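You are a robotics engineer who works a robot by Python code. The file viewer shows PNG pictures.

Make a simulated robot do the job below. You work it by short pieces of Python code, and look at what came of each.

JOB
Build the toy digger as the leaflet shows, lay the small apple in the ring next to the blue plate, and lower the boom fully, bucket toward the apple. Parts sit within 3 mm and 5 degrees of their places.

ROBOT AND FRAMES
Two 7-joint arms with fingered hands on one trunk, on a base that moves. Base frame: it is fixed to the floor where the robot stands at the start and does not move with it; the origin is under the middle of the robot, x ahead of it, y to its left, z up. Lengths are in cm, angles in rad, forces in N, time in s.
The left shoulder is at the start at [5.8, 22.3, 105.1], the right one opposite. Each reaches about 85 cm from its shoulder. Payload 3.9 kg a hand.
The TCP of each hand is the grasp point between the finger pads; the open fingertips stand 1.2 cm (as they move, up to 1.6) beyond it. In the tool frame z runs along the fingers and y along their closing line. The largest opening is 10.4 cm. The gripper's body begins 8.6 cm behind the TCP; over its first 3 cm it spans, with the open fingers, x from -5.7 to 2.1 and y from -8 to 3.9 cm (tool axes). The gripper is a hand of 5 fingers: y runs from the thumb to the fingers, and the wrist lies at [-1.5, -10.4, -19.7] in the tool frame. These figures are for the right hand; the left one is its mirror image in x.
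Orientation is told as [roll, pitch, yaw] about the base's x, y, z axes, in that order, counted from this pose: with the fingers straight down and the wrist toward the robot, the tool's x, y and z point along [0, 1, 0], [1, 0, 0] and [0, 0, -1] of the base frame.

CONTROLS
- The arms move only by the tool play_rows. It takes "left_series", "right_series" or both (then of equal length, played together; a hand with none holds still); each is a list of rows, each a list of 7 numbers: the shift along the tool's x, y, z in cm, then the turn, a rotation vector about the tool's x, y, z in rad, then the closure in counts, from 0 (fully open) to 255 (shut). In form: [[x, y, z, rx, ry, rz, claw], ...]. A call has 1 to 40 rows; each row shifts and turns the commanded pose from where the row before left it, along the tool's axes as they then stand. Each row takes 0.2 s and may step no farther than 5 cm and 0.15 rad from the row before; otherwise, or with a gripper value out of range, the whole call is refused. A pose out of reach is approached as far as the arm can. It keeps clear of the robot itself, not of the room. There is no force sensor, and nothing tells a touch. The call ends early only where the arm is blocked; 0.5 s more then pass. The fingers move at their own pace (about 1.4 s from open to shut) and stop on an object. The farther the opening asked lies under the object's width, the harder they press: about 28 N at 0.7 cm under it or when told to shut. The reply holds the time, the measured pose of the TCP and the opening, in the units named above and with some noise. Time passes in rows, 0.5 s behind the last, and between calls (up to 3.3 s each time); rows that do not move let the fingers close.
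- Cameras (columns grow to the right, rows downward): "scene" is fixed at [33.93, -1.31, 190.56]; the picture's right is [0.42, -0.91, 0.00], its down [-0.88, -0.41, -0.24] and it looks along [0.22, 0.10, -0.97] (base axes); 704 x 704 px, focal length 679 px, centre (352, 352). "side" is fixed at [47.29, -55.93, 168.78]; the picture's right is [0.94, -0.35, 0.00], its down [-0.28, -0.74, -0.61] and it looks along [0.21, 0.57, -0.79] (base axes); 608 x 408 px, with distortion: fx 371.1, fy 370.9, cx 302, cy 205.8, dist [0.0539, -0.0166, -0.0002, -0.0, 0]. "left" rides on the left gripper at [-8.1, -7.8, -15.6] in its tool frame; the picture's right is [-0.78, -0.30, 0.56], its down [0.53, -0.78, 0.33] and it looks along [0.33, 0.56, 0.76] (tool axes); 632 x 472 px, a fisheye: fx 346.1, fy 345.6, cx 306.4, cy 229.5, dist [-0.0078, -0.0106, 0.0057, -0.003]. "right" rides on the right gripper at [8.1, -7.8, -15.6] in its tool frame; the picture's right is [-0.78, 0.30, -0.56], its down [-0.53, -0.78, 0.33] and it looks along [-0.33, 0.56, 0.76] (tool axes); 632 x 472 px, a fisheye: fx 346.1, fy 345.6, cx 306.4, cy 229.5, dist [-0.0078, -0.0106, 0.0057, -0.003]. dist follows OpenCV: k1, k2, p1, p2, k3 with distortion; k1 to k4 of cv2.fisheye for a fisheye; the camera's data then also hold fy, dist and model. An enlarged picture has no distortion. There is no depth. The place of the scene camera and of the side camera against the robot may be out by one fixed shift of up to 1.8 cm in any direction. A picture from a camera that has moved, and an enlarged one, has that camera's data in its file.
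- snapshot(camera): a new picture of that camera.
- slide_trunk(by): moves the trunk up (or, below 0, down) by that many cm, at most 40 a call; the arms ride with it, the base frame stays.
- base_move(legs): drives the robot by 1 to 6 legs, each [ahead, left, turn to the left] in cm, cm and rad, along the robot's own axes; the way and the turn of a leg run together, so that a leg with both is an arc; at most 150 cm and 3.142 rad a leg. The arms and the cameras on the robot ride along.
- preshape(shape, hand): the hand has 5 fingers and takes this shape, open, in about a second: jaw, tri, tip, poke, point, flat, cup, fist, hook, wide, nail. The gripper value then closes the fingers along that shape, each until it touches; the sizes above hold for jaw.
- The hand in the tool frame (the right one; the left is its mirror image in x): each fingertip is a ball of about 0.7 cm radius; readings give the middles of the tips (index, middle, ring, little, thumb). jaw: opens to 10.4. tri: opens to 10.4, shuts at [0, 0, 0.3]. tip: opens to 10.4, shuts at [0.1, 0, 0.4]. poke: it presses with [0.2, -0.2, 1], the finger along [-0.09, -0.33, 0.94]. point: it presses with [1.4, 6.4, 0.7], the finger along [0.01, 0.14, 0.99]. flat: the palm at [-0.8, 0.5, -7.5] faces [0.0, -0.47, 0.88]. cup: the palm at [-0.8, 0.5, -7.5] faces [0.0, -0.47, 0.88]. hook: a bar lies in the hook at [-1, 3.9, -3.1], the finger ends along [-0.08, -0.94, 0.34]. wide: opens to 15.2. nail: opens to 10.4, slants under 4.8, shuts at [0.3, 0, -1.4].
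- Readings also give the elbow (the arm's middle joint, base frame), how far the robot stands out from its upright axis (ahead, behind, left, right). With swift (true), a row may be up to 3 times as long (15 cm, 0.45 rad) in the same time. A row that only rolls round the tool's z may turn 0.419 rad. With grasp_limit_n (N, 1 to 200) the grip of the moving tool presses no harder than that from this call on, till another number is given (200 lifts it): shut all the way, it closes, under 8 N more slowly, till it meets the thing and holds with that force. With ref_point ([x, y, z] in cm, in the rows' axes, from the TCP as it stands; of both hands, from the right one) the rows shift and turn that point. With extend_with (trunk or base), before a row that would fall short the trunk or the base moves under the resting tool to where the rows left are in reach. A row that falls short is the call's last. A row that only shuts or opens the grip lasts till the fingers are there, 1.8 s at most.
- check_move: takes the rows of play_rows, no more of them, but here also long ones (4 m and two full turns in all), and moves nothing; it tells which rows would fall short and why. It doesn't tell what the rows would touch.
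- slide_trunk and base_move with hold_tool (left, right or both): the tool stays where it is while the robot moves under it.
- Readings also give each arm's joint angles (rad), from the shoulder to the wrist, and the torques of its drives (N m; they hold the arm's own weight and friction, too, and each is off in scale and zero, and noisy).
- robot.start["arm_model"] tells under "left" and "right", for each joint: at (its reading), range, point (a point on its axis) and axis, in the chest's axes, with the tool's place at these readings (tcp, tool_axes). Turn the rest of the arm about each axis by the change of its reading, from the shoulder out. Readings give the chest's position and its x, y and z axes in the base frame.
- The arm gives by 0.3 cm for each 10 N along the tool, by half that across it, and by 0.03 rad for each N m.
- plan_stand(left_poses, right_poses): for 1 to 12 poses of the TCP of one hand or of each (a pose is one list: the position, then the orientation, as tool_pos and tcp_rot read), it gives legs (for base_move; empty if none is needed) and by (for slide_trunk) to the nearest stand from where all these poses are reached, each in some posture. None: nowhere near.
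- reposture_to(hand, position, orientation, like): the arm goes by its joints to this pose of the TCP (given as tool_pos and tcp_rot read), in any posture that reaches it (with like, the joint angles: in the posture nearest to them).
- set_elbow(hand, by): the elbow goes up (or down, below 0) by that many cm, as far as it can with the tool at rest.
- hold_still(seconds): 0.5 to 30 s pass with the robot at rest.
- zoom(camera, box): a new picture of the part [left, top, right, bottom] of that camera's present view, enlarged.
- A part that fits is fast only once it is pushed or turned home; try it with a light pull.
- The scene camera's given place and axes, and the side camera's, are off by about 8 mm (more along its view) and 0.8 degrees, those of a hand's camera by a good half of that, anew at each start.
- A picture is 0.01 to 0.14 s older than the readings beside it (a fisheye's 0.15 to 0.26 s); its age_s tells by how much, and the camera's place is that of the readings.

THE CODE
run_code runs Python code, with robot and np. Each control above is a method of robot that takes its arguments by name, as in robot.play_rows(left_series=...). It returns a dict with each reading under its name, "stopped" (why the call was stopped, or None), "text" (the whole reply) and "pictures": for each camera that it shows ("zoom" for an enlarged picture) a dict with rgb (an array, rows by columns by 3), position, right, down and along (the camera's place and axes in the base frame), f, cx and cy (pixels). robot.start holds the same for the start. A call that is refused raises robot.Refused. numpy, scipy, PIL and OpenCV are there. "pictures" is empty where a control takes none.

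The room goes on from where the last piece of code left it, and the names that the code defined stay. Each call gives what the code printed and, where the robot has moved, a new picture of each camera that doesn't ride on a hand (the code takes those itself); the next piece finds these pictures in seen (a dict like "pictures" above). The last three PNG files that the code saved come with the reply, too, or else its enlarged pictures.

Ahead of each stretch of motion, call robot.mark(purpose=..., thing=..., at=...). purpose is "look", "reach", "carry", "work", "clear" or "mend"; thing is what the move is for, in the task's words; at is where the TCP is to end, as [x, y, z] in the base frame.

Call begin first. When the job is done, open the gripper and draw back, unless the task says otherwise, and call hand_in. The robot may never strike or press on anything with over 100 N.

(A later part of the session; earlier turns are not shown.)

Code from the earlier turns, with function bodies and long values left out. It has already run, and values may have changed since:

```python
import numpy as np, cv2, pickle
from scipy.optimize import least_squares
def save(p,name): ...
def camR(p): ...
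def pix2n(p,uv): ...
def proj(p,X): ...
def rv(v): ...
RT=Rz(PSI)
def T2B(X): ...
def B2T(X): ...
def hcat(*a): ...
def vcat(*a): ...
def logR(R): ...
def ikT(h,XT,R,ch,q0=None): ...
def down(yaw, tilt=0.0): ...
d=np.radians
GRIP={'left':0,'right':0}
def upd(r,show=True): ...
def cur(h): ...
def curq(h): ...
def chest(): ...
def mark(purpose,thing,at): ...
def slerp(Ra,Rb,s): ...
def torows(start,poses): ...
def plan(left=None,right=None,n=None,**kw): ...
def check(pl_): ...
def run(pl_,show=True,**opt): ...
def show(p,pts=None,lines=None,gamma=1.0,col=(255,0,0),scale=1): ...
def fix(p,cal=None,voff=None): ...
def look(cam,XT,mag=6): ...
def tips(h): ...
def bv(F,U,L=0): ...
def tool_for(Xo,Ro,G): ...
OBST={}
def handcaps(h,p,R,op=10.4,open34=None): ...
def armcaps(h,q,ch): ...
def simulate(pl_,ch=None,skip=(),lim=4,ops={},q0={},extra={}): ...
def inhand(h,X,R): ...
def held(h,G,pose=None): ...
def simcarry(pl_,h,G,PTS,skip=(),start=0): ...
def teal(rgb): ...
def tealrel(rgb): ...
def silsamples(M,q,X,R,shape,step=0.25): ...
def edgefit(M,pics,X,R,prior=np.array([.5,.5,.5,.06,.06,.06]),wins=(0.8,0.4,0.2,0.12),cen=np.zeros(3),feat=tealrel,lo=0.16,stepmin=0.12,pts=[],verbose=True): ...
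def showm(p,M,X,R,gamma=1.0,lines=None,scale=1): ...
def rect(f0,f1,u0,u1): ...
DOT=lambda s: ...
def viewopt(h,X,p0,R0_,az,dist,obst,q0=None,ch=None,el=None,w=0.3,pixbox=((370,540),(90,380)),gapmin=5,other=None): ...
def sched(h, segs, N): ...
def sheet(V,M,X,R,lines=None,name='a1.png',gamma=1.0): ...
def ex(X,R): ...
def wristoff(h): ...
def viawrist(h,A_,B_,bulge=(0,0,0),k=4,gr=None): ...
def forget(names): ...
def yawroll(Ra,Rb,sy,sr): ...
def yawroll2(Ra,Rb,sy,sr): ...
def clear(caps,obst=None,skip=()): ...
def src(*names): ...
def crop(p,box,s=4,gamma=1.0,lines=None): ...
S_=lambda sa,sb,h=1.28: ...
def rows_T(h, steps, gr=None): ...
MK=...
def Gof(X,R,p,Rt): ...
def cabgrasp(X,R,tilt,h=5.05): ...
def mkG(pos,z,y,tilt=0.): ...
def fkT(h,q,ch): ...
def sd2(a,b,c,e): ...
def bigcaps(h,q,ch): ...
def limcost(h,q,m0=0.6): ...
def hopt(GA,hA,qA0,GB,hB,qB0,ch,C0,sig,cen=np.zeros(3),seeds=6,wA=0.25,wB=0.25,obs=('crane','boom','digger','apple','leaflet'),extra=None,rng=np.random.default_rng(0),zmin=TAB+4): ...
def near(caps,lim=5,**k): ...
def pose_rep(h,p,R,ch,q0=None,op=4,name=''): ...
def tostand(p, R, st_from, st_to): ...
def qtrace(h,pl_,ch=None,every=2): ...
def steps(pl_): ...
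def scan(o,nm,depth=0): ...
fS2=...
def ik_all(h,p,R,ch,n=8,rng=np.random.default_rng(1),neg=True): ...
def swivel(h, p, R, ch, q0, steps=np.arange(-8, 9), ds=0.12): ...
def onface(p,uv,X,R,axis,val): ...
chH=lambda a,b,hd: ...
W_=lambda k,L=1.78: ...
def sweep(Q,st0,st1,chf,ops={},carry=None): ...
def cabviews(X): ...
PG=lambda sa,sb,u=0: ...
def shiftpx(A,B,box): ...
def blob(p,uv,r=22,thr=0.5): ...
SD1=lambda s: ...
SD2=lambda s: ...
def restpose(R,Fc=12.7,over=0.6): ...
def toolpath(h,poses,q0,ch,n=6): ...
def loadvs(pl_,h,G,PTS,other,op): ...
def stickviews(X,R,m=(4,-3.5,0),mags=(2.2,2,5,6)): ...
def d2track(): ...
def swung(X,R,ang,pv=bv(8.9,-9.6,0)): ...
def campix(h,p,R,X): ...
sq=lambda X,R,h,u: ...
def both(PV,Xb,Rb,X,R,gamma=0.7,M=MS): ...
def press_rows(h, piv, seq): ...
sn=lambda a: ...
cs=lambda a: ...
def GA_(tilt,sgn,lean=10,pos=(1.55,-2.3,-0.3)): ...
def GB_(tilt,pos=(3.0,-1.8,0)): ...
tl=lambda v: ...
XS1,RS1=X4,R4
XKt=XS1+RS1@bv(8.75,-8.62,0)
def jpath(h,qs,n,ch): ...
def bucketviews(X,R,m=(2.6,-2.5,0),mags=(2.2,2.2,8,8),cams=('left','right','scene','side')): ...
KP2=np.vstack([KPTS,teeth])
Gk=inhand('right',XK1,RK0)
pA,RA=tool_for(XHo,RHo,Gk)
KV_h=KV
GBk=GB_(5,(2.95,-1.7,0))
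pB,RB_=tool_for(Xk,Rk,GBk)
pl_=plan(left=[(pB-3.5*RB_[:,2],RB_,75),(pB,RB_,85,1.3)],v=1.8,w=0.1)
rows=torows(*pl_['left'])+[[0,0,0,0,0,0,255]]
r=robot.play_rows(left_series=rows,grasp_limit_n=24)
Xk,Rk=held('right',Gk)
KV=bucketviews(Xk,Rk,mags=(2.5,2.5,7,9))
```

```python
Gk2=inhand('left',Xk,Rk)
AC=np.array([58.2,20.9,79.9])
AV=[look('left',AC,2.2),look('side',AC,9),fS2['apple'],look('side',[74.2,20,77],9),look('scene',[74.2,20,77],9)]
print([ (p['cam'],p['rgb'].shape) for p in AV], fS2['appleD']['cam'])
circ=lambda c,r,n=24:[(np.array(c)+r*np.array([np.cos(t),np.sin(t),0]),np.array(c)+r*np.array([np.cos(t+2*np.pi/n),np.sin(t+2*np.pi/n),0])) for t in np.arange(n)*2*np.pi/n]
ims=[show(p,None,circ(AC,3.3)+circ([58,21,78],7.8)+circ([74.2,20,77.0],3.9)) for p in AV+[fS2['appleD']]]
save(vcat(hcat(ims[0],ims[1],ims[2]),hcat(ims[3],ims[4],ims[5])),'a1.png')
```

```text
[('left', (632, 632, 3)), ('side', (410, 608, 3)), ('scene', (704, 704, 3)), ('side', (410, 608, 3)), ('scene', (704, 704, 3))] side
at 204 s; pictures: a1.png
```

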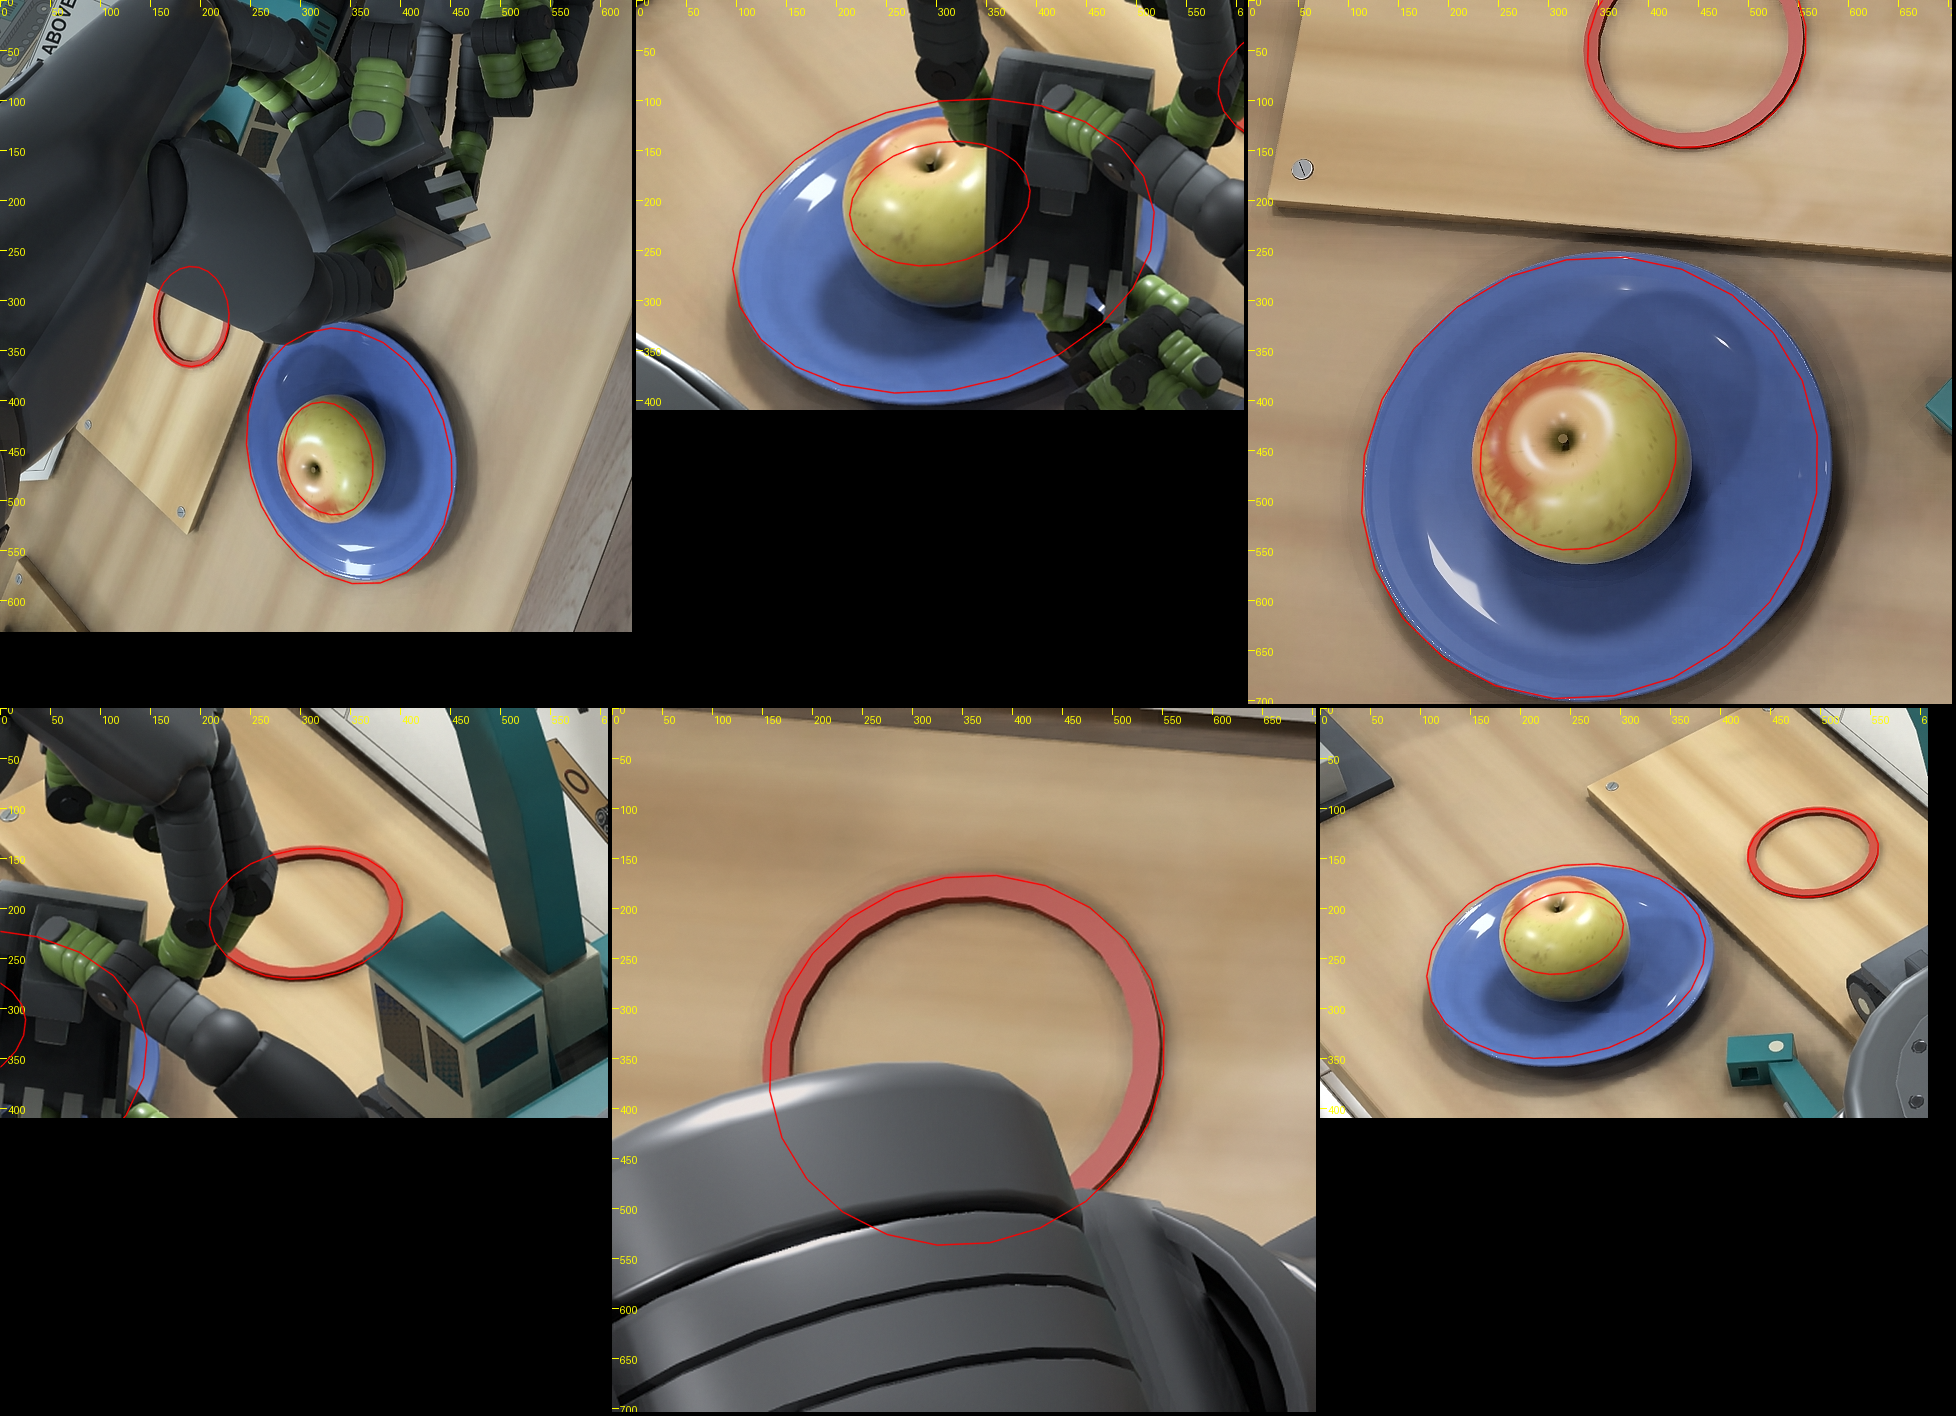

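```python
def applesil(p,C):
    q=fix(p); im=cv2.GaussianBlur(p['rgb'].astype(np.float32),(0,0),1.0); u0=proj(q,T2B(C)); pts=[]
    rp=np.linalg.norm(proj(q,T2B(C)+3.5*q['right'])-u0)
    for t in np.linspace(0,2*np.pi,48,endpoint=False):
        n=np.array([np.cos(t),np.sin(t)]); rs=np.arange(0.7*rp,1.4*rp,0.5); g=(u0+rs[:,None]*n).astype(np.float32)
        v=cv2.remap(im,g[None,:,0].copy(),g[None,:,1].copy(),cv2.INTER_LINEAR)[0]; s=(v[:,2]-v[:,0])/(v.sum(1)+1)
        k=np.where(s>0.0)[0]
        if len(k) and k[0]>6 and k[0]<len(s)-8 and s[k[0]+6]>0.1 and s[k[0]-6]<-0.04: pts.append(g[k[0]])
    return np.array(pts)
def fitapple(pics,C0,r0=(3.6,3.3),sil=applesil):
    D=[]
    for p in pics:
        q=fix(p); P=sil(p,C0); dirs=np.array([RT.T@(camR(q)@pix2n(q,u)[0]) for u in P]); D.append((B2T(q['position']),dirs))
    def res(x):
        r=[]; S=np.array([1,1,x[3]/x[4]])
        for c,dirs in D:
            o=(x[:3]-c)*S; v=dirs*S; v/=np.linalg.norm(v,axis=1)[:,None]; r+=list(np.linalg.norm(np.cross(v,o),axis=1)-x[3])
        return np.array(r+[(x[4]-r0[1])*0.3])
    s=least_squares(res,np.r_[C0,r0],loss='soft_l1',f_scale=0.1); print(s.x,[len(x[1]) for x in D],np.median(np.abs(s.fun))); return s.x
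xa=fitapple([AV[0],AV[2],fS2['appleD'],KV_h[0]],np.array([58.1,20.8,79.6]))
```

```text
[58.111 20.858 79.6    3.551  3.344] [48, 48, 48, 48] 0.030603777177187652
at 204 s; pictures: none, as the robot has not moved
```

```python
AC=xa[:3].copy(); RC=np.array([74.2,20.1,80.0])
OB2={k:v for k,v in OBST.items() if k in('crane','leaflet','digger','cab','boom','stick')}; OB2['bucket']=XKt+KP2@RS1.T
th=np.linspace(0,2*np.pi,60); PLATE=np.vstack([np.c_[58+r*np.cos(th),20.9+r*np.sin(th),0*th+z] for r,z in ((8,77.7),(6.5,77.2),(5,76.7))])
ch=chest(); res_=[]
for h in ('right','left'):
  for yaw in range(-90,91,15):
    for pit in (0,15,30):
      for til in (-40,-20,0,20,40):
        R=down(d(yaw))@rv([0,d(til),0])@rv([-d(pit),0,0])
        p=RC+np.array([0,0,0.3])-0.3*R[:,2]
        sc=99
        for off in (0,-3*R[:,2],-6*R[:,2]):
            c=clear(handcaps(h,p+off,R,9.3),OB2); k=min(c,key=lambda k:c[k][0])
            if c[k][0]<sc: sc=c[k][0]; why=(k,c[k][1])
        zmin=min(min(a[2],b[2])-r for n,a,b,r in handcaps(h,p,R,9.3))-76.85
        if sc>2.0 and zmin>1.0: res_.append((h,yaw,pit,til,round(sc,1),why,round(zmin,1),p,R))
print(len(res_))
for x in sorted(res_,key=lambda x:-x[4])[:40]:
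    h,p,R=x[0],x[7],x[8]; q,e,m,el=ikT(h,p,R,ch,np.array([1.3,.4,-1.3,1.2,1.0,-1.0,.3]) if h=='left' else np.array([1.0,.4,-1.0,1.0,1.0,-1.0,0.]))
    ca=clear(armcaps(h,q,ch),OB2); k=min(ca,key=lambda k:ca[k][0])
    print(x[:7],R[:,2].round(2),'err %.1f m %.2f'%(e,m),q.round(1),k,round(ca[k][0],1))
```

```text
32
('left', -30, 15, 40, np.float64(5.1), ('bucket', 'little'), np.float64(1.6)) [ 0.53  0.41 -0.74] err 0.0 m 0.80 [ 0.8  0.4 -1.4  1.2 -0.1 -0.4  0.4] crane 5.7
('right', -45, 15, 40, np.float64(4.9), ('digger', 'palm'), np.float64(1.6)) [ 0.62  0.26 -0.74] err 22.6 m 0.00 [ 0.9 -0.4 -0.9  0.1 -0.7 -1.3  2.8] cab 3.2
('right', -30, 15, 20, np.float64(4.9), ('stick', 'palm'), np.float64(1.3)) [ 0.39  0.16 -0.91] err 13.3 m 0.05 [ 0.9 -0.4 -1.   0.3 -0.4 -1.3  2.2] cab 7.5
('left', -60, 0, 40, np.float64(4.9), ('stick', 'palm'), np.float64(1.9)) [ 0.56  0.32 -0.77] err 0.0 m 0.82 [ 1.   0.4 -1.5  1.1  1.1 -0.3 -0.8] crane 1.1
('left', -45, 0, 40, np.float64(4.8), ('leaflet', 'middletip'), np.float64(1.9)) [ 0.45  0.45 -0.77] err 0.0 m 0.77 [ 0.9  0.4 -1.4  1.2  0.4 -0.5 -0.1] crane 4.2
('left', -45, 15, 40, np.float64(4.7), ('bucket', 'palm'), np.float64(1.6)) [ 0.62  0.26 -0.74] err 0.0 m 0.85 [ 1.   0.5 -1.5  1.1  0.5 -0.1 -0.2] crane 2.0
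('right', -15, 15, 20, np.float64(4.6), ('leaflet', 'indextip'), np.float64(1.3)) [ 0.34  0.25 -0.91] err 0.0 m 0.05 [ 0.9 -0.4 -1.2  0.4 -0.2 -1.1  2.1] crane 9.7
('left', -15, 15, 40, np.float64(4.5), ('leaflet', 'indextip'), np.float64(1.6)) [ 0.41  0.53 -0.74] err 0.0 m 0.71 [ 0.8  0.3 -1.4  1.2 -0.2 -0.7  0.6] crane 8.3
('right', -60, 0, 40, np.float64(4.2), ('bucket', 'cam'), np.float64(1.9)) [ 0.56  0.32 -0.77] err 20.4 m 0.00 [ 0.9 -0.4 -0.9  0.1 -0.5 -1.2  2.8] cab 3.7
('right', -60, 15, 40, np.float64(4.2), ('bucket', 'cam'), np.float64(1.6)) [ 0.67  0.09 -0.74] err 29.9 m 0.00 [ 0.9 -0.4 -0.8  0.1 -0.7 -1.5  2.9] cab 2.5
('right', 0, 15, 20, np.float64(4.2), ('leaflet', 'middletip'), np.float64(1.3)) [ 0.26  0.33 -0.91] err 0.0 m 0.25 [ 0.8 -0.2 -1.2  0.8 -0.3 -1.   1.9] cab 7.8
('left', -75, 0, 40, np.float64(4.2), ('bucket', 'palm'), np.float64(1.9)) [ 0.62  0.17 -0.77] err 0.0 m 0.76 [ 0.9  0.4 -1.1  1.   1.6 -0.6 -1.8] crane -0.5
('left', -30, 0, 40, np.float64(4.1), ('cab', 'palm'), np.float64(1.9)) [ 0.32  0.56 -0.77] err 0.0 m 0.69 [ 0.9  0.3 -1.4  1.2  0.1 -0.7  0.2] crane 6.7
('left', 0, 15, 40, np.float64(3.8), ('boom', 'palm'), np.float64(1.6)) [ 0.26  0.62 -0.74] err 0.0 m 0.59 [ 0.9  0.2 -1.4  1.1 -0.2 -1.   0.8] cab 5.9
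('right', -15, 0, 20, np.float64(3.7), ('leaflet', 'indextip'), np.float64(2.1)) [ 0.09  0.33 -0.94] err 0.0 m 0.18 [ 1.  -0.2 -1.2  0.6  0.1 -1.   1.9] boom 5.7
('left', -60, 15, 40, np.float64(3.5), ('bucket', 'palm'), np.float64(1.6)) [ 0.67  0.09 -0.74] err 0.0 m 0.62 [ 1.2  0.4 -1.9  1.   0.4  0.3  0.2] crane -1.9
('right', -30, 15, 40, np.float64(3.4), ('cab', 'palm'), np.float64(1.6)) [ 0.53  0.41 -0.74] err 6.0 m 0.00 [ 0.8 -0.4 -1.1  0.3 -0.6 -1.1  2.6] cab 8.8
('left', -15, 0, 40, np.float64(3.3), ('boom', 'palm'), np.float64(1.9)) [ 0.17  0.62 -0.77] err 0.0 m 0.58 [ 0.9  0.2 -1.4  1.1  0.1 -0.9  0.5] cab 6.4
('right', 15, 15, 20, np.float64(3.1), ('boom', 'palm'), np.float64(1.3)) [ 0.16  0.39 -0.91] err 0.0 m 0.36 [ 0.8 -0.  -1.1  0.9 -0.2 -0.8  1.6] cab 4.5
('right', -45, 0, 40, np.float64(3.0), ('cab', 'palm'), np.float64(1.9)) [ 0.45  0.45 -0.77] err 0.6 m 0.00 [ 0.9 -0.4 -1.1  0.4 -0.4 -1.1  2.6] crane 9.8
('right', -30, 0, 20, np.float64(2.6), ('bucket', 'cam'), np.float64(2.1)) [ 0.17  0.3  -0.94] err 11.9 m 0.00 [ 1.1 -0.4 -1.1  0.   0.1 -0.8  2. ] boom -0.1
('right', -45, 15, 20, np.float64(2.5), ('bucket', 'cam'), np.float64(1.3)) [ 0.42  0.05 -0.91] err 24.3 m 0.09 [ 0.9 -0.3 -1.   0.3 -0.4 -1.5  2.3] cab 4.6
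('right', 75, 15, -40, np.float64(2.5), ('bucket', 'middle'), np.float64(1.6)) [ 0.67  0.09 -0.74] err 0.0 m 0.41 [ 0.8  0.  -1.2  0.9 -0.1 -0.5  0.2] cab 3.4
('left', -90, 0, 40, np.float64(2.5), ('bucket', 'flange'), np.float64(1.9)) [ 0.64  0.   -0.77] err 0.0 m 0.64 [ 0.9  0.2 -0.9  0.7  1.7 -0.9 -2.3] crane -1.8
('right', -75, 0, 40, np.float64(2.4), ('bucket', 'cam'), np.float64(1.9)) [ 0.62  0.17 -0.77] err 26.2 m 0.00 [ 0.9 -0.4 -0.7  0.1 -0.6 -1.5  2.9] cab 3.7
('left', -15, 0, 20, np.float64(2.3), ('stick', 'palm'), np.float64(2.1)) [ 0.09  0.33 -0.94] err 0.0 m 0.66 [ 1.   0.3 -1.4  1.1  0.5 -0.8  0.3] crane 4.7
('left', 75, 15, -40, np.float64(2.3), ('boom', 'cam'), np.float64(1.6)) [ 0.67  0.09 -0.74] err 0.0 m 0.41 [ 0.6  0.  -0.9  1.  -0.6 -1.2  2.3] cab 4.5
('left', -75, 15, 40, np.float64(2.2), ('bucket', 'palm'), np.float64(1.6)) [ 0.67 -0.09 -0.74] err 0.0 m 0.58 [ 0.8  0.2 -0.7  0.6  1.8 -1.  -2.4] crane -0.9
('left', 0, 15, 20, np.float64(2.2), ('stick', 'palm'), np.float64(1.3)) [ 0.26  0.33 -0.91] err 0.0 m 0.70 [ 0.9  0.3 -1.4  1.2  0.  -0.8  0.8] crane 6.6
('left', -30, 0, 20, np.float64(2.1), ('stick', 'palm'), np.float64(2.1)) [ 0.17  0.3  -0.94] err 0.0 m 0.70 [ 1.   0.3 -1.3  1.   0.8 -0.6 -0.1] crane 2.7
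('right', 45, 15, 0, np.float64(2.0), ('stick', 'index'), np.float64(1.3)) [ 0.18  0.18 -0.97] err 0.0 m 0.40 [ 0.9  0.  -1.2  0.9  0.2 -0.6  0.8] boom 2.8
('left', -15, 15, 20, np.float64(2.0), ('stick', 'palm'), np.float64(1.3)) [ 0.34  0.25 -0.91] err 0.0 m 0.78 [ 0.9  0.4 -1.4  1.2  0.3 -0.5  0.5] crane 3.9
at 204 s; pictures: none, as the robot has not moved
```

```python
RAp=down(d(6))@rv([0,d(20),0])@rv([-d(15),0,0]); print(RAp)
pWait=AC+np.array([0,0,0.3])-10.0*RAp[:,2]+np.array([-0.5,-1.5,-0.5]); print(pWait,campix('right',pWait,RAp,XKt))
pr,Rr=cur('right'); pl,Rl=cur('left')
qW=ikT('right',pWait,RAp,ch,np.array([.5,0,-1.,1.5,-.2,-.9,1.7]))[0]; pose_rep('right',pWait,RAp,ch,qW,op=9)
back=pr-5.5*Rr[:,2]; qb=ikT('right',back,Rr,ch,curq('right'))[0]
J=jpath('right',[qb,qW],5,ch)
for p,R in J: print(p.round(1),R[:,1].round(2),R[:,2].round(2))
print(np.degrees(np.linalg.norm(logR(Rr.T@RAp))))
```

```text
[[-0.098  0.97   0.223]
 [ 0.935  0.013  0.356]
 [ 0.342  0.243 -0.908]]
[55.383 15.802 88.476] (array([ 43.5,  17.7, 103.5]), array([282.,  32.]), np.float64(32.9))
 right q [ 0.45 -0.02 -1.14  1.71 -0.48 -1.52  1.57] err 0.00 margin 0.38 elbow [ 42. -22.  95.] {}
[52.6 -0.5 88.4] [ 0.19  0.09 -0.98] [-0.44  0.9  -0.01]
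[50.9  3.5 82.6] [ 0.48 -0.06 -0.87] [-0.53  0.77 -0.35]
[51.3  7.2 80. ] [ 0.78 -0.1  -0.62] [-0.46  0.59 -0.67]
[53.5 11.2 81.8] [ 0.97 -0.06 -0.23] [-0.18  0.43 -0.88]
[55.4 15.8 88.5] [0.97 0.01 0.24] [ 0.22  0.36 -0.91]
123.51497033092612
at 204 s; pictures: none, as the robot has not moved
```

```python
mark('clear','bucket',back)
g0=GRIP['right']; GRIP['right']=15
pl_=plan(right=[(back,Rr,15)],v=2.0,w=0.11); simulate(pl_,ops={'left':4.4},extra={'bucket':Xk+KP2@Rk.T}); GRIP['right']=g0
rows=[[0,0,0,0,0,0,15]]+torows(*pl_['right'])
r=robot.play_rows(right_series=rows); GRIP['right']=15; upd(r)
Xk,Rk=held('left',Gk2)
KV=bucketviews(Xk,Rk,m=(1.8,-2,0),mags=(3,3.5,8,11))
sheet(KV,MK,Xk,Rk,gamma=0.6)
```

```text
sim right 5 rows err 0.00 margin 0.53 [-0.03  0.64 -0.22  1.93  1.74 -1.12  1.85] elbow [ 38. -47.  98.]
  near: {('right', 'bucket'): (0.5, 'middle', 0)} arm-arm (np.float64(1.7), 'index', 'thumb', 0)
t 207.1 base [20.246 -9.986  0.391] chest [ 17.33  -10.818 124.63 ]
  left [55.304  1.193 99.1  ] y [ 0.74  -0.634 -0.225] z [-0.223  0.085 -0.971] open 3.43 q [ 1.83  0.32 -2.    1.86  1.6  -0.76  0.47]
  right [55.749 -5.475 96.36 ] y [-0.037  0.3   -0.953] z [-0.257  0.919  0.299] open 9.65 q [-0.07  0.47 -0.07  1.94  1.61 -1.31  1.88]
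at 207 s; pictures: scene, side, a1.png
```

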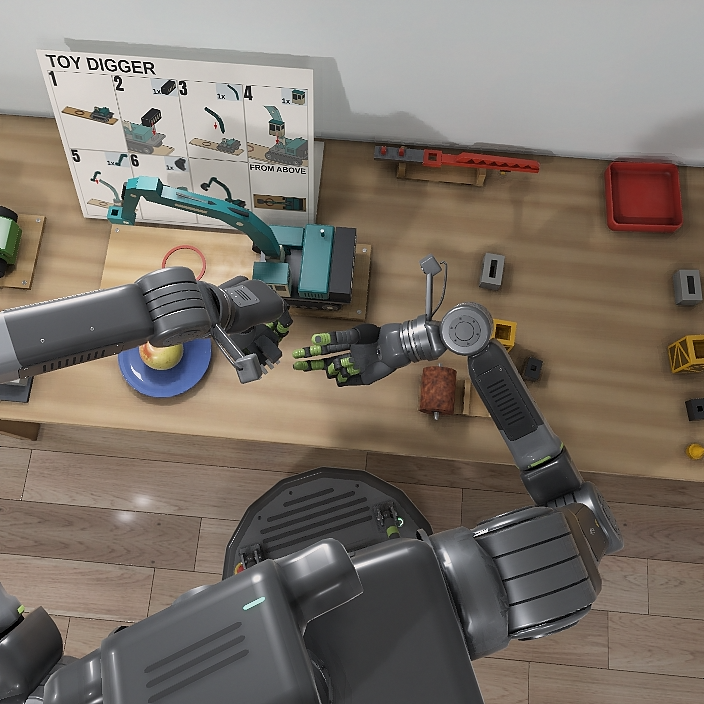

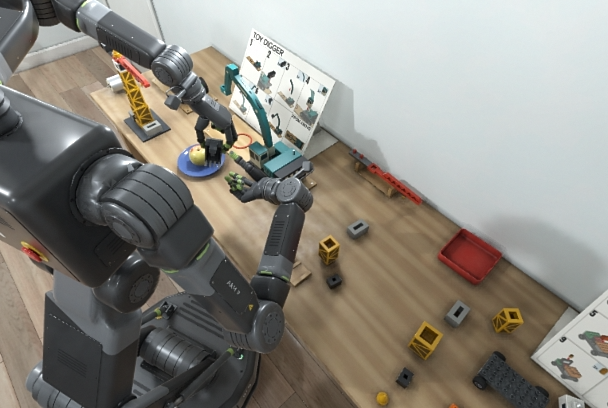

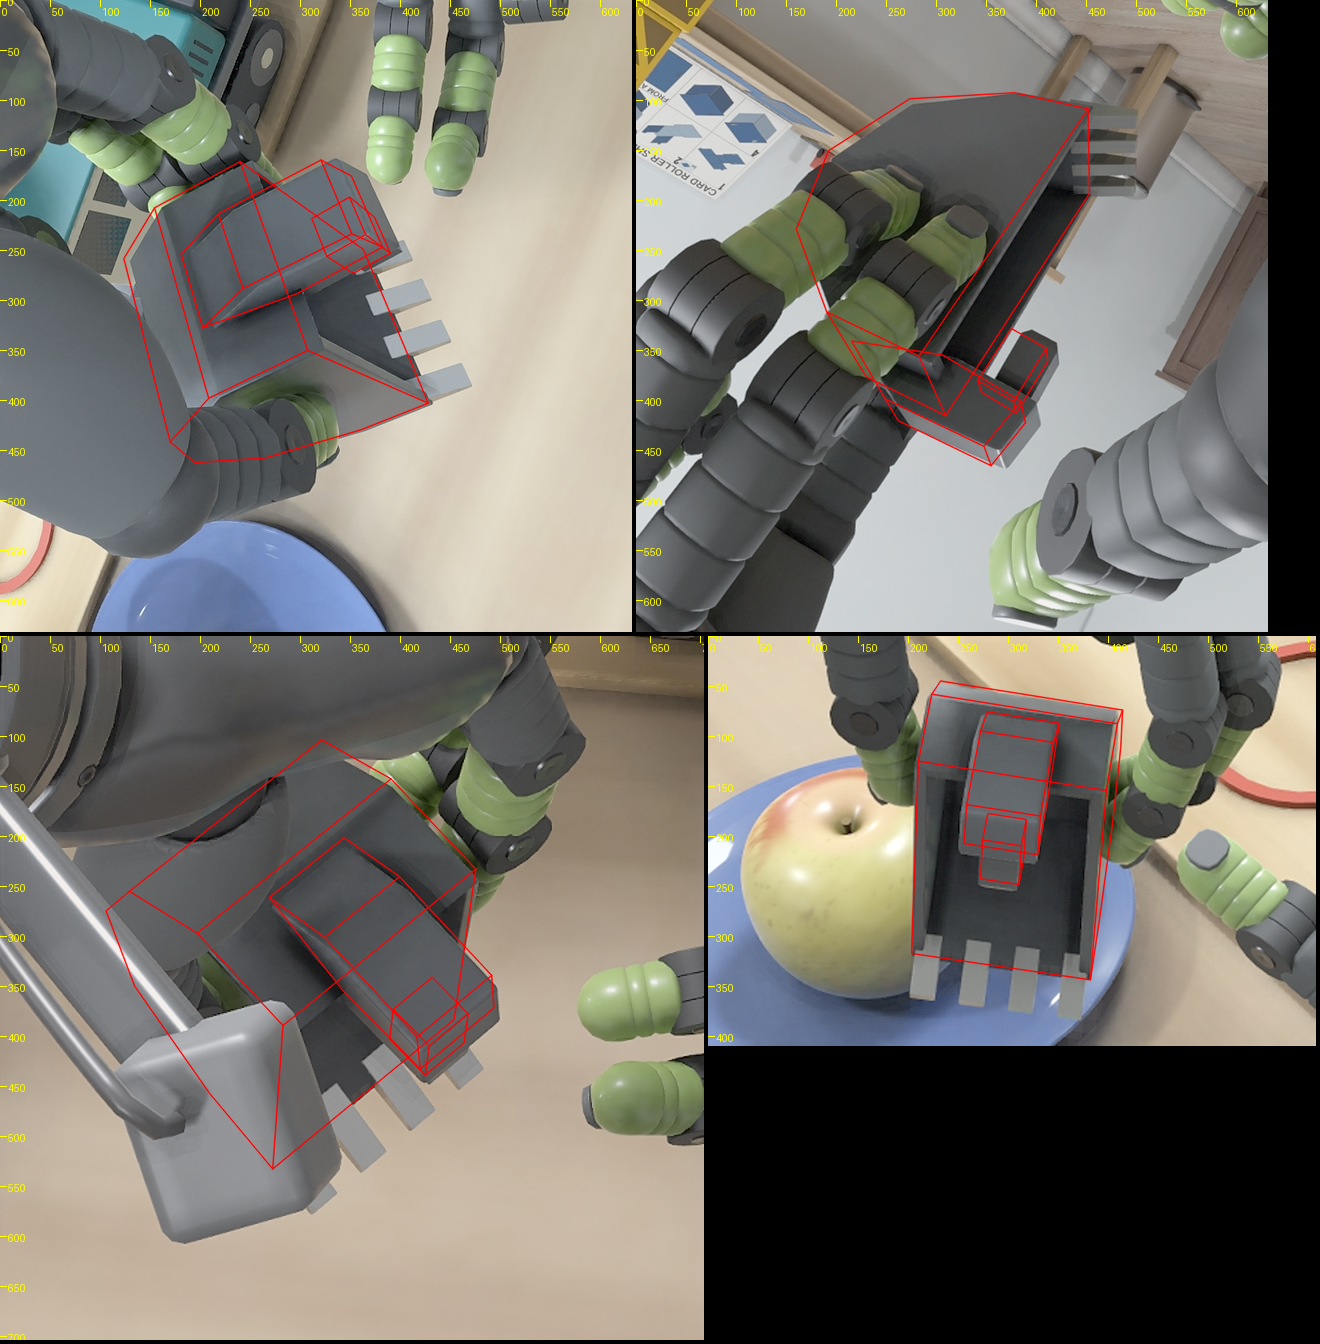

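```python
def ksamples(M,q,X,R,shape,step=0.25):
    cam=R.T@(B2T(q['position'])-X); out=[]
    for a,b,n1,n2 in M[1]:
        v1,v2=(cam-a)@n1>0,(cam-a)@n2>0
        if not(v1 or v2): continue
        L=np.linalg.norm(b-a); n=max(1,int(L/step))
        for t in (np.arange(n)+.5)/n:
            if min(t,1-t)*L<0.15: continue
            out.append((a+(b-a)*t,(b-a)/L,v1!=v2))
    return out
print(type(MK[0]),len(MK[0]),type(MK[0][0]), [np.array(x).shape if not isinstance(x,(list,tuple)) else len(x) for x in MK[0][0]] if isinstance(MK[0][0],(tuple,list)) else MK[0][0])
src('silsamples')
a=crop(KV[0],(170,130,490,450),s=3,gamma=0.6); b=crop(KV[1],(230,80,520,490),s=3,gamma=0.6)
save(hcat(a,b),'a1.png'); save(hcat(crop(KV[3],(190,30,430,390),s=3,gamma=0.6),crop(KV[2],(250,190,520,590),s=3,gamma=0.6)),'a2.png')
```

```text
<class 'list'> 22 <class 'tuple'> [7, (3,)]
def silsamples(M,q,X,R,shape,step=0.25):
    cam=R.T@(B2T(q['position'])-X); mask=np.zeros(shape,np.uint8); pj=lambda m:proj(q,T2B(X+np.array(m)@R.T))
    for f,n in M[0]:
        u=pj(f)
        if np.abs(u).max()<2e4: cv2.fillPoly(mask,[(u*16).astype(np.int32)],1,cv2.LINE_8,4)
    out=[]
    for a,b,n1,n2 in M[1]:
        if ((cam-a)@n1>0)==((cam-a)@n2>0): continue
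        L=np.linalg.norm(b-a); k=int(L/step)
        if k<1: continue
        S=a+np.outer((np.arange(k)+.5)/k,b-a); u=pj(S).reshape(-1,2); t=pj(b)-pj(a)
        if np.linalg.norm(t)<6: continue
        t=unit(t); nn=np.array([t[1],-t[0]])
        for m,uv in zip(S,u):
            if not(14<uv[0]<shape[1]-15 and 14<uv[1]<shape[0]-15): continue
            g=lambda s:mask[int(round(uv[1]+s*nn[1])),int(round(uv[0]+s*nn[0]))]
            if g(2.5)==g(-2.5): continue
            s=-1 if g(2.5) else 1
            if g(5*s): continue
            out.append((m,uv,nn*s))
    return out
at 207 s; pictures: a1.png, a2.png
```

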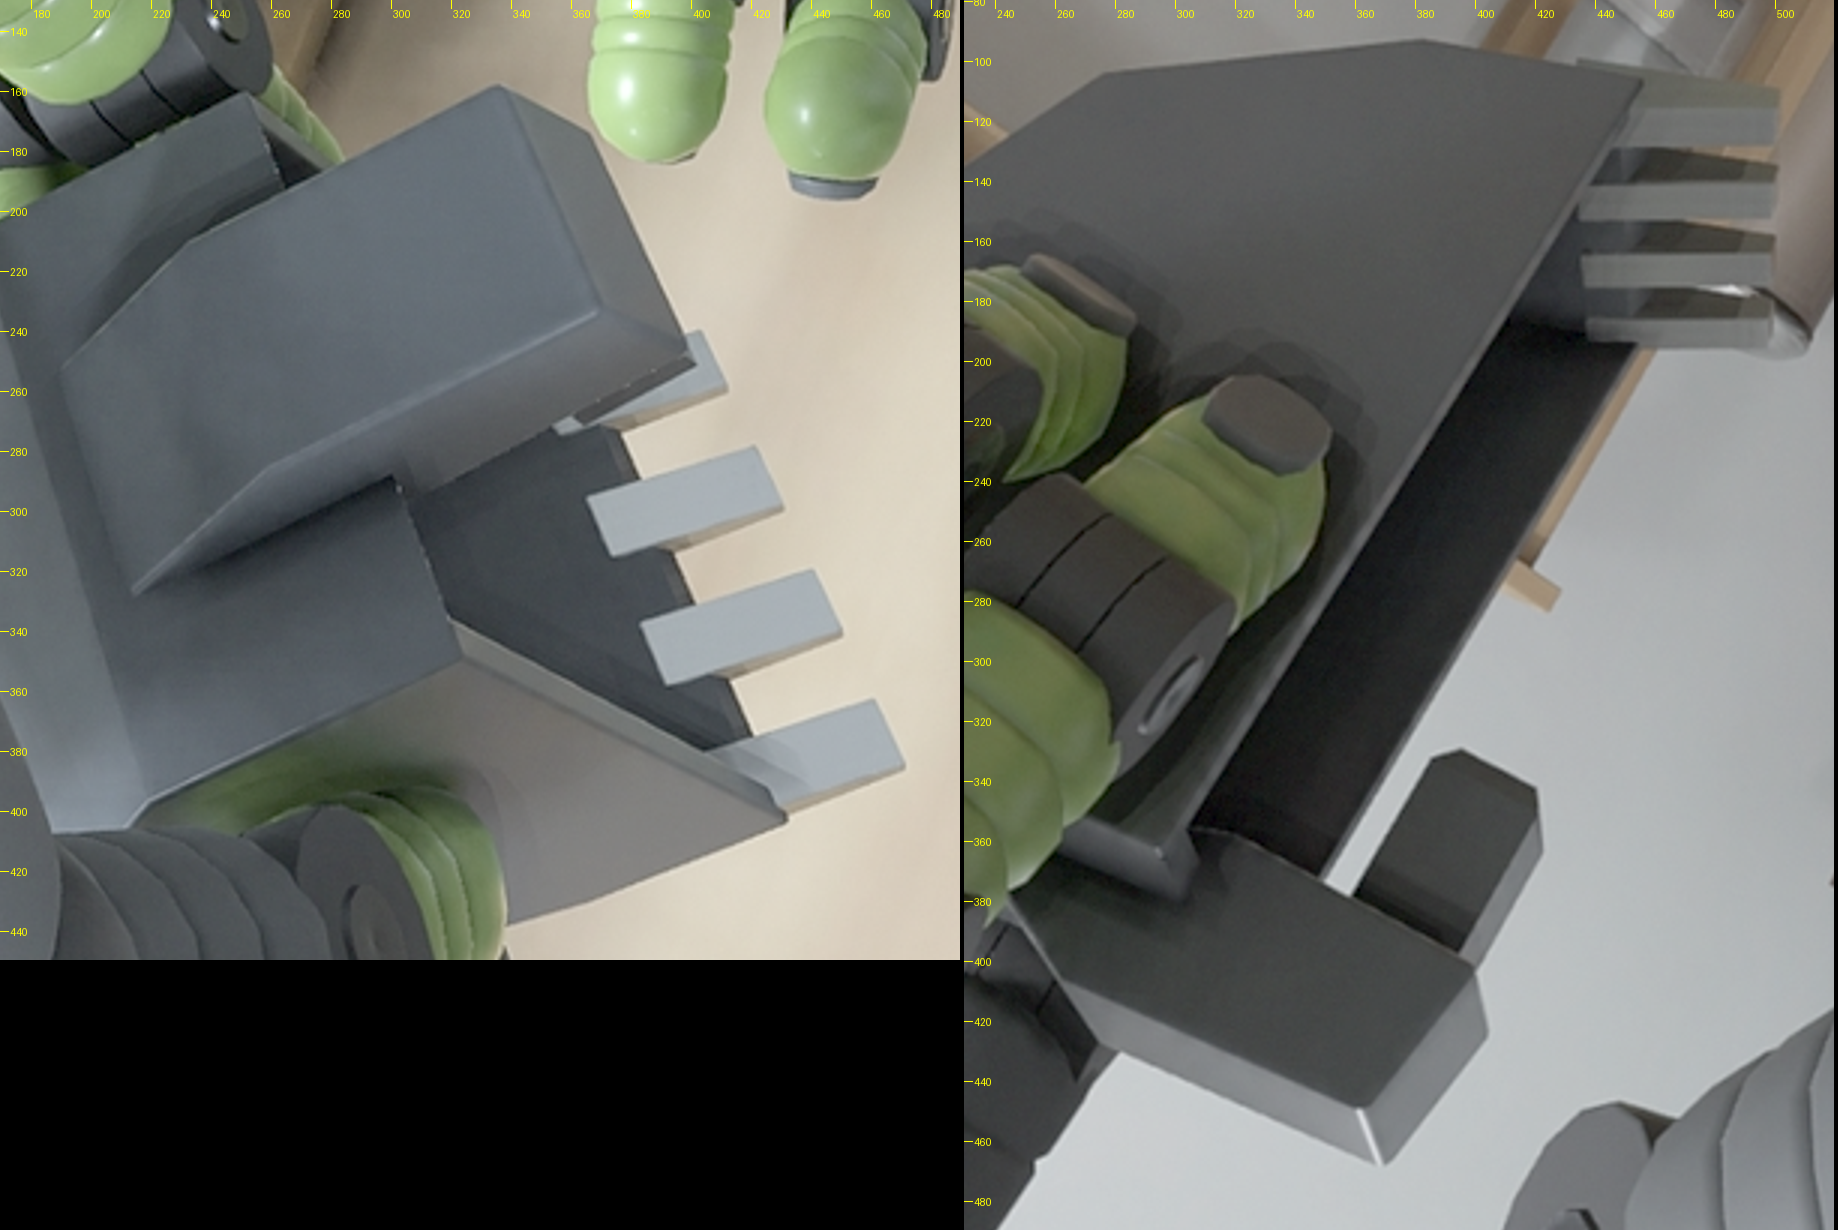

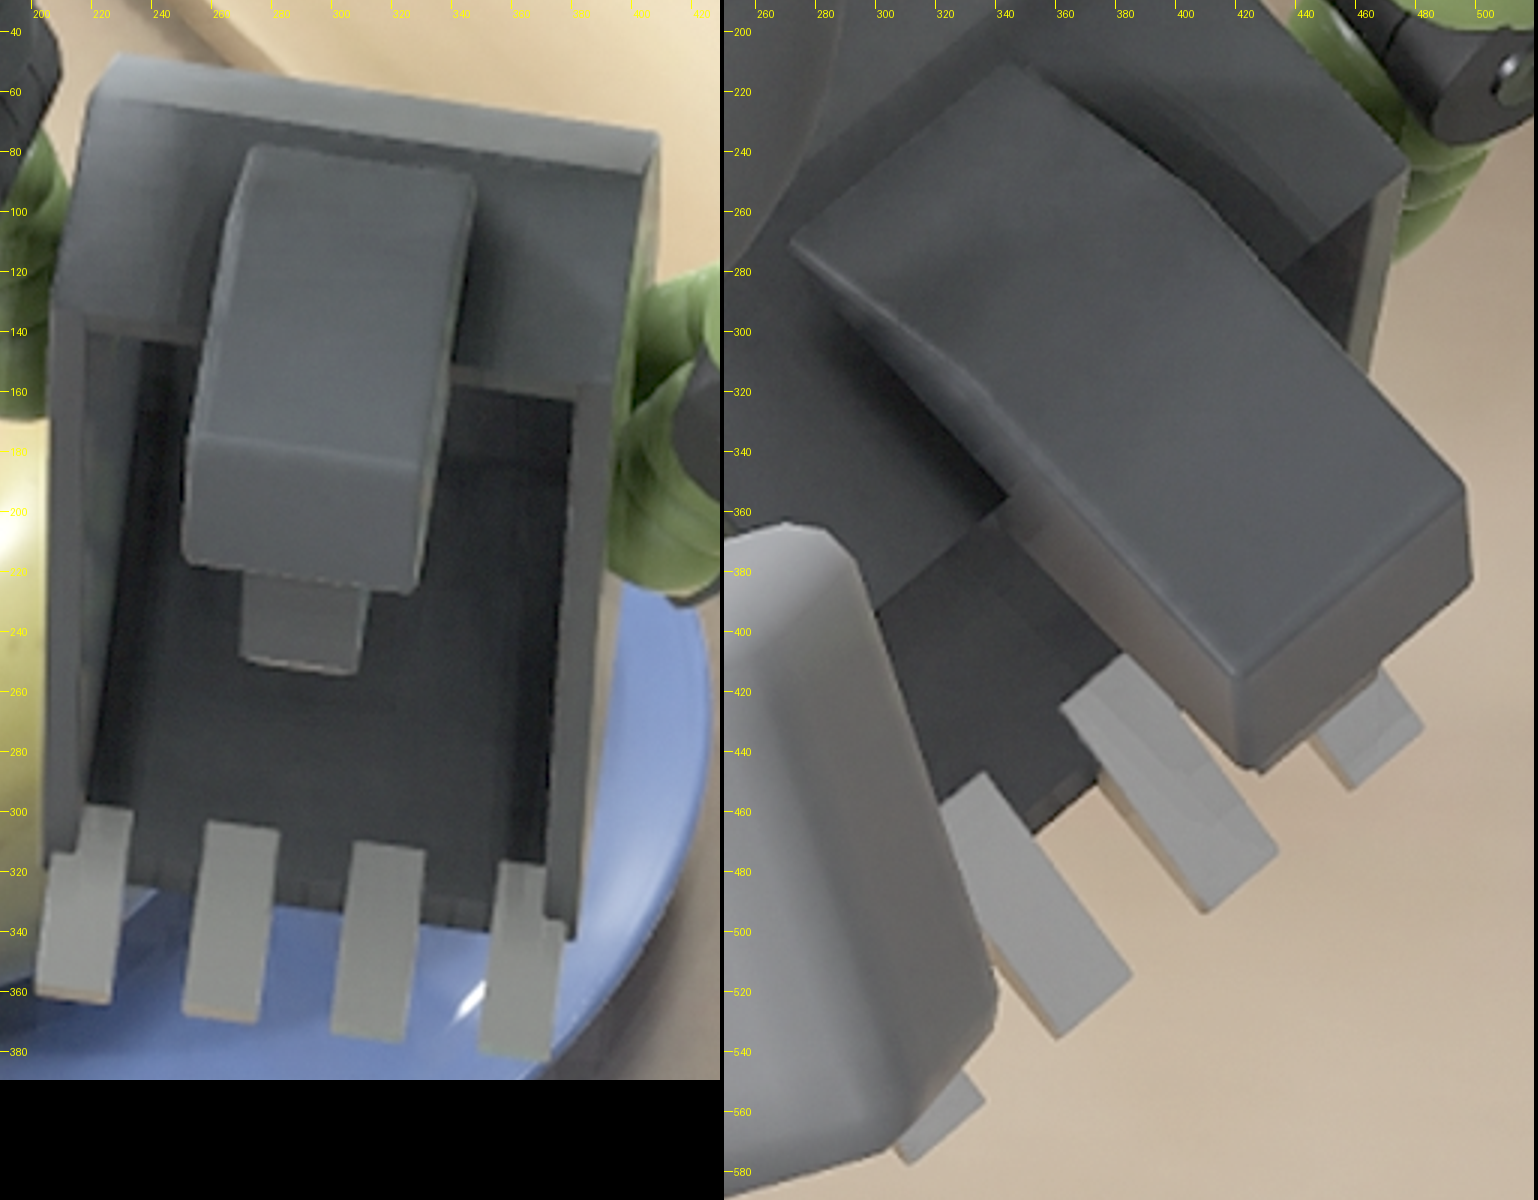

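```python
PK={'brt':(-0.5,1.12,.85),'brb':(-0.66,0,.85),'bcr':(1.8,1.33,.85),'bfr':(3.15,.7,.85),'s0':(1.3,.52,2.2),'s1':(3.45,.7,2.2),'s2':(5.15,-.42,2.2),'s4':(5,-4.25,2.2),'s5':(3,-5.6,2.2),'s6':(1.3,-6.08,2.2),'pgf':(.42,-1.3,.42),'pgr':(-.42,-1.3,.42)}
L_,R_v,S_,D_=KV
OBK=[(L_,'brt',-1,(336.7,158.3)),(L_,'brt',1,(369.3,234)),(L_,'brb',-1,(366.7,173.7)),(L_,'brb',1,(399.7,247.3)),(L_,'bcr',-1,(232.7,211)),(L_,'bcr',1,(259.3,285.7)),(L_,'bfr',1,(214.3,328)),(L_,'s0',-1,(252.7,160.7)),(L_,'s0',1,(324.7,348.7)),(L_,'s6',1,(433,403)),(L_,'s1',1,(219.3,397.7)),
(R_v,'s6',-1,(456.7,107)),(R_v,'s5',-1,(382.7,93.3)),(R_v,'s4',-1,(276.7,104.7)),(R_v,'s0',-1,(295.3,363.7)),(R_v,'brt',-1,(362.7,449.7)),(R_v,'brt',1,(369.3,469)),(R_v,'brb',-1,(400.3,402.3)),(R_v,'brb',1,(405.3,424.7)),(R_v,'bcr',-1,(261.3,405.7)),(R_v,'bcr',1,(275.3,428)),(R_v,'pgf',-1,(386,332.7)),(R_v,'pgr',-1,(421.3,351.7)),(R_v,'pgr',1,(423.3,363.3)),
(D_,'s2',1,(229.3,48.3)),(D_,'s2',-1,(409.7,74.3)),(D_,'s1',1,(220,62)),(D_,'s1',-1,(404.3,88)),(D_,'brt',1,(252.7,174)),(D_,'brt',-1,(329.7,185.3)),(D_,'brb',1,(251,217.3)),(D_,'brb',-1,(327.7,228.3)),(D_,'s6',1,(204.7,319.3)),(D_,'s6',-1,(382.3,344)),(D_,'pgr',1,(270.3,248.3)),(D_,'pgr',-1,(309,254)),
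(S_,'bfr',1,(272,270.3)),(S_,'bfr',-1,(348.7,210)),(S_,'brt',1,(421,415.7)),(S_,'brt',-1,(497.3,352)),(S_,'brb',1,(422.3,446)),(S_,'brb',-1,(500,383.3)),(S_,'s0',-1,(478.3,246))]
names=list(PK); P0=np.array([PK[k] for k in names],float); FX={id(p):fix(p) for p in KV}; ci={id(p):i for i,p in enumerate(KV)}
def resK(x):
    X=Xk+x[:3]; R=rv(x[3:6])@Rk; P=P0+x[6:6+P0.size].reshape(-1,3); co=x[6+P0.size:].reshape(4,3); r=[]
    for p,k,s,uv in OBK:
        q=FX[id(p)]; f,u,l=P[names.index(k)]; n=pix2n(q,np.array(uv)-0.33)[0]; dv=(T2B(X+co[ci[id(p)]]+R@bv(f,u,l*s))-q['position'])@camR(q); r+=list((dv-n*(dv@n))/0.03)
    g=lambda k:P[names.index(k)]
    r+=[(g('pgf')[0]+g('pgr')[0])/.003,g('brb')[1]/.003,(g('s0')[0]-g('s6')[0])/.003,(g('pgf')[1]-g('pgr')[1])/.02,(g('pgf')[2]-g('pgr')[2])/.01,(g('pgf')[0]-g('pgf')[2])/.01]
    return np.r_[r,x[6:6+P0.size]/0.12,co.ravel()/0.08]
s=least_squares(resK,np.zeros(6+P0.size+12),loss='soft_l1',f_scale=2); x=s.x
Xk2=Xk+x[:3]; Rk2=rv(x[3:6])@Rk; PKn=dict(zip(names,(P0+x[6:6+P0.size].reshape(-1,3)).round(2))); print(x[:3],np.degrees(x[3:6])); print(PKn); print(x[6+P0.size:].reshape(4,3)); print(np.linalg.norm(s.fun[:3*len(OBK)].reshape(-1,3),axis=1).round(1))
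```

```text
[-0.222 -0.131 -0.084] [ 0.96  -1.761 -0.158]
{'brt': array([-0.46,  1.17,  0.87]), 'brb': array([-0.67, -0.  ,  0.88]), 'bcr': array([1.82, 1.37, 0.85]), 'bfr': array([3.2 , 0.76, 0.87]), 's0': array([1.31, 0.55, 2.17]), 's1': array([3.53, 0.72, 2.17]), 's2': array([ 5.15, -0.41,  2.17]), 's4': array([ 5.  , -4.23,  2.19]), 's5': array([ 3.  , -5.62,  2.21]), 's6': array([ 1.31, -6.11,  2.19]), 'pgf': array([ 0.45, -1.25,  0.45]), 'pgr': array([-0.45, -1.25,  0.45])}
[[-0.046 -0.001 -0.01 ]
 [-0.014 -0.05  -0.026]
 [ 0.023  0.035  0.004]
 [ 0.036  0.014  0.032]]
[0.7 0.1 0.1 0.6 0.3 0.7 0.3 0.2 0.6 0.2 0.6 0.4 0.1 0.  0.5 0.6 0.1 0.2 0.6 1.  0.3 0.2 0.5 0.2 0.2 0.3 0.7 0.3 1.4 1.  0.7 1.  0.5 0.1 0.2 0.6 0.7 0.5 0.5
 0.7 1.4 0.3 0.7]
at 207 s; pictures: none, as the robot has not moved
```

```python
Gk2=inhand('left',Xk2,Rk2); ch=chest(); Fs,Ls,Us=RS1.T
pH,RH=tool_for(XKt+2.6*Us+0.1*Fs,RS1,Gk2)
w1=tool_for(np.array([60.5,13.5,100.5]),slerp(Rk2,RS1,0.6),Gk2); w2=tool_for(XKt+2.8*Us+2.4*Fs+6.0*Ls,RS1,Gk2); w3=tool_for(XKt+2.7*Us+2.6*Fs+0.3*Ls,RS1,Gk2)
wl=[w1,w2,(*w3,None,1.3),(pH,RH,None,2.2)]
RWt=down(d(6))@rv([0,d(20),0])@rv([-d(21),0,0]); pWait=np.array([55.2,16.3,88.3]); print(campix('right',pWait,RWt,XKt))
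pr,Rr=cur('right')
wr=[(np.array([53,2,90.5]),slerp(Rr,RWt,0.45),15),(pWait,RWt,10)]
N=24; pl_={'left':sched('left',[(19,wl),(N-19,None)],N),'right':sched('right',[(2,None),(N-2,wr)],N)}
simulate(pl_,ops={'left':4.4},lim=6,extra={'plate':PLATE}); simcarry(pl_,'left',Gk2,KP2); loadvs(pl_,'left',Gk2,KP2,'right',9.7); steps(pl_); qtrace('right',pl_); qtrace('left',pl_,every=3); check(pl_)
```

```text
(array([ 42. ,  18.5, 102.1]), array([275.,  48.]), np.float64(33.9))
sim left 24 rows err 0.00 margin 0.65 [ 1.29  0.47 -1.24  0.99  1.38 -0.95  0.05] elbow [ 34.  35. 117.]
sim right 24 rows err 0.00 margin 0.34 [ 0.41 -0.06 -1.17  1.65 -0.64 -1.5   1.61] elbow [ 40. -21.  95.]
  near: {('left', 'crane'): (4.1, 'wrist', 13), ('left', 'boom'): (5.3, 'index', 8), ('left', 'stick'): (1.6, 'indextip', 18), ('right', 'apple'): (5.3, 'thumbtip', 23)} arm-arm (np.float64(4.6), 'index', 'thumbtip', 0)
  load near: {'stick': (1.2, 18), 'other': (3.1, 0)}
load vs right 3.0 ('indextip', 0)
left 24 max step 2.69 cm 0.070 rad
right 24 max step 1.32 cm 0.110 rad
0 [56. -5. 96.] [-0.04  0.62 -0.2   1.94  1.72 -1.14  1.86] m 0.58 e 0.00 [ 37. -47.  98.]
2 [56. -5. 96.] [-0.03  0.63 -0.22  1.95  1.69 -1.13  1.86] m 0.57 e 0.00 [ 37. -47.  98.]
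4 [55. -4. 95.] [ 0.02  0.66 -0.31  2.    1.52 -1.09  1.88] m 0.51 e 0.00 [ 39. -47.  98.]
6 [55. -2. 94.] [ 0.09  0.66 -0.41  2.06  1.28 -1.09  1.93] m 0.45 e 0.00 [ 40. -47.  99.]
8 [54. -0. 92.] [ 0.15  0.64 -0.52  2.12  1.01 -1.12  1.99] m 0.39 e 0.00 [ 42. -45.  98.]
10 [53.  1. 91.] [ 0.2   0.58 -0.63  2.16  0.74 -1.2   2.02] m 0.35 e 0.00 [ 42. -43.  97.]
12 [53.  3. 90.] [ 0.27  0.49 -0.75  2.16  0.48 -1.31  2.02] m 0.35 e 0.00 [ 43. -40.  97.]
14 [54.  6. 90.] [ 0.35  0.39 -0.88  2.13  0.25 -1.42  1.99] m 0.39 e 0.00 [ 44. -36.  96.]
16 [54.  8. 90.] [ 0.4   0.28 -0.99  2.05  0.03 -1.51  1.92] m 0.46 e 0.00 [ 45. -32.  96.]
18 [54. 11. 89.] [ 0.37  0.13 -1.02  1.95 -0.23 -1.54  1.75] m 0.47 e 0.00 [ 42. -28.  94.]
20 [55. 14. 89.] [ 0.37  0.03 -1.08  1.82 -0.45 -1.53  1.65] m 0.43 e 0.00 [ 41. -24.  94.]
22 [55. 16. 88.] [ 0.4  -0.04 -1.16  1.68 -0.61 -1.51  1.62] m 0.36 e 0.00 [ 40. -22.  95.]
23 [55. 16. 88.] [ 0.41 -0.06 -1.17  1.65 -0.64 -1.5   1.61] m 0.34 e 0.00 [ 40. -21.  95.]
0 [56.  2. 99.] [ 1.51  0.42 -1.63  1.86  1.39 -1.08  0.43] m 0.65 e 0.00 [ 36.  34. 123.]
3 [58.  9. 99.] [ 1.42  0.58 -1.51  1.83  1.32 -1.09  0.42] m 0.68 e 0.00 [ 32.  37. 120.]
6 [61. 16. 99.] [ 1.36  0.7  -1.44  1.74  1.31 -1.03  0.39] m 0.77 e 0.00 [ 29.  39. 119.]
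9 [65. 24. 99.] [ 1.3   0.73 -1.36  1.55  1.34 -0.98  0.28] m 0.96 e 0.00 [ 28.  40. 118.]
12 [69. 30. 98.] [ 1.27  0.69 -1.29  1.29  1.39 -0.94  0.15] m 1.07 e 0.00 [ 29.  39. 117.]
15 [74. 31. 98.] [ 1.29  0.52 -1.24  0.99  1.42 -0.94  0.01] m 0.92 e 0.00 [ 33.  35. 117.]
18 [75. 29. 98.] [ 1.29  0.47 -1.25  0.99  1.39 -0.94  0.05] m 0.88 e 0.00 [ 34.  35. 117.]
21 [75. 29. 98.] [ 1.29  0.47 -1.24  0.99  1.38 -0.94  0.05] m 0.88 e 0.00 [ 34.  35. 117.]
23 [75. 29. 98.] [ 1.29  0.47 -1.24  0.99  1.38 -0.95  0.05] m 0.88 e 0.00 [ 34.  35. 117.]
every row is in reach
left fingertips at the last pose, as now bent (base frame): [[62.5, 53.2, 97.1], [62.0, 54.8, 96.9], [58.2, 56.5, 103.3], [57.8, 57.7, 103.6], [57.3, 52.3, 97.1]]
right fingertips at the last pose, as now bent (base frame): [[50.6, 37.3, 90.0], [51.5, 35.8, 89.5], [45.4, 29.8, 92.0], [45.7, 28.5, 92.1], [40.9, 33.0, 86.1]]
at 207 s; pictures: scene, side
```

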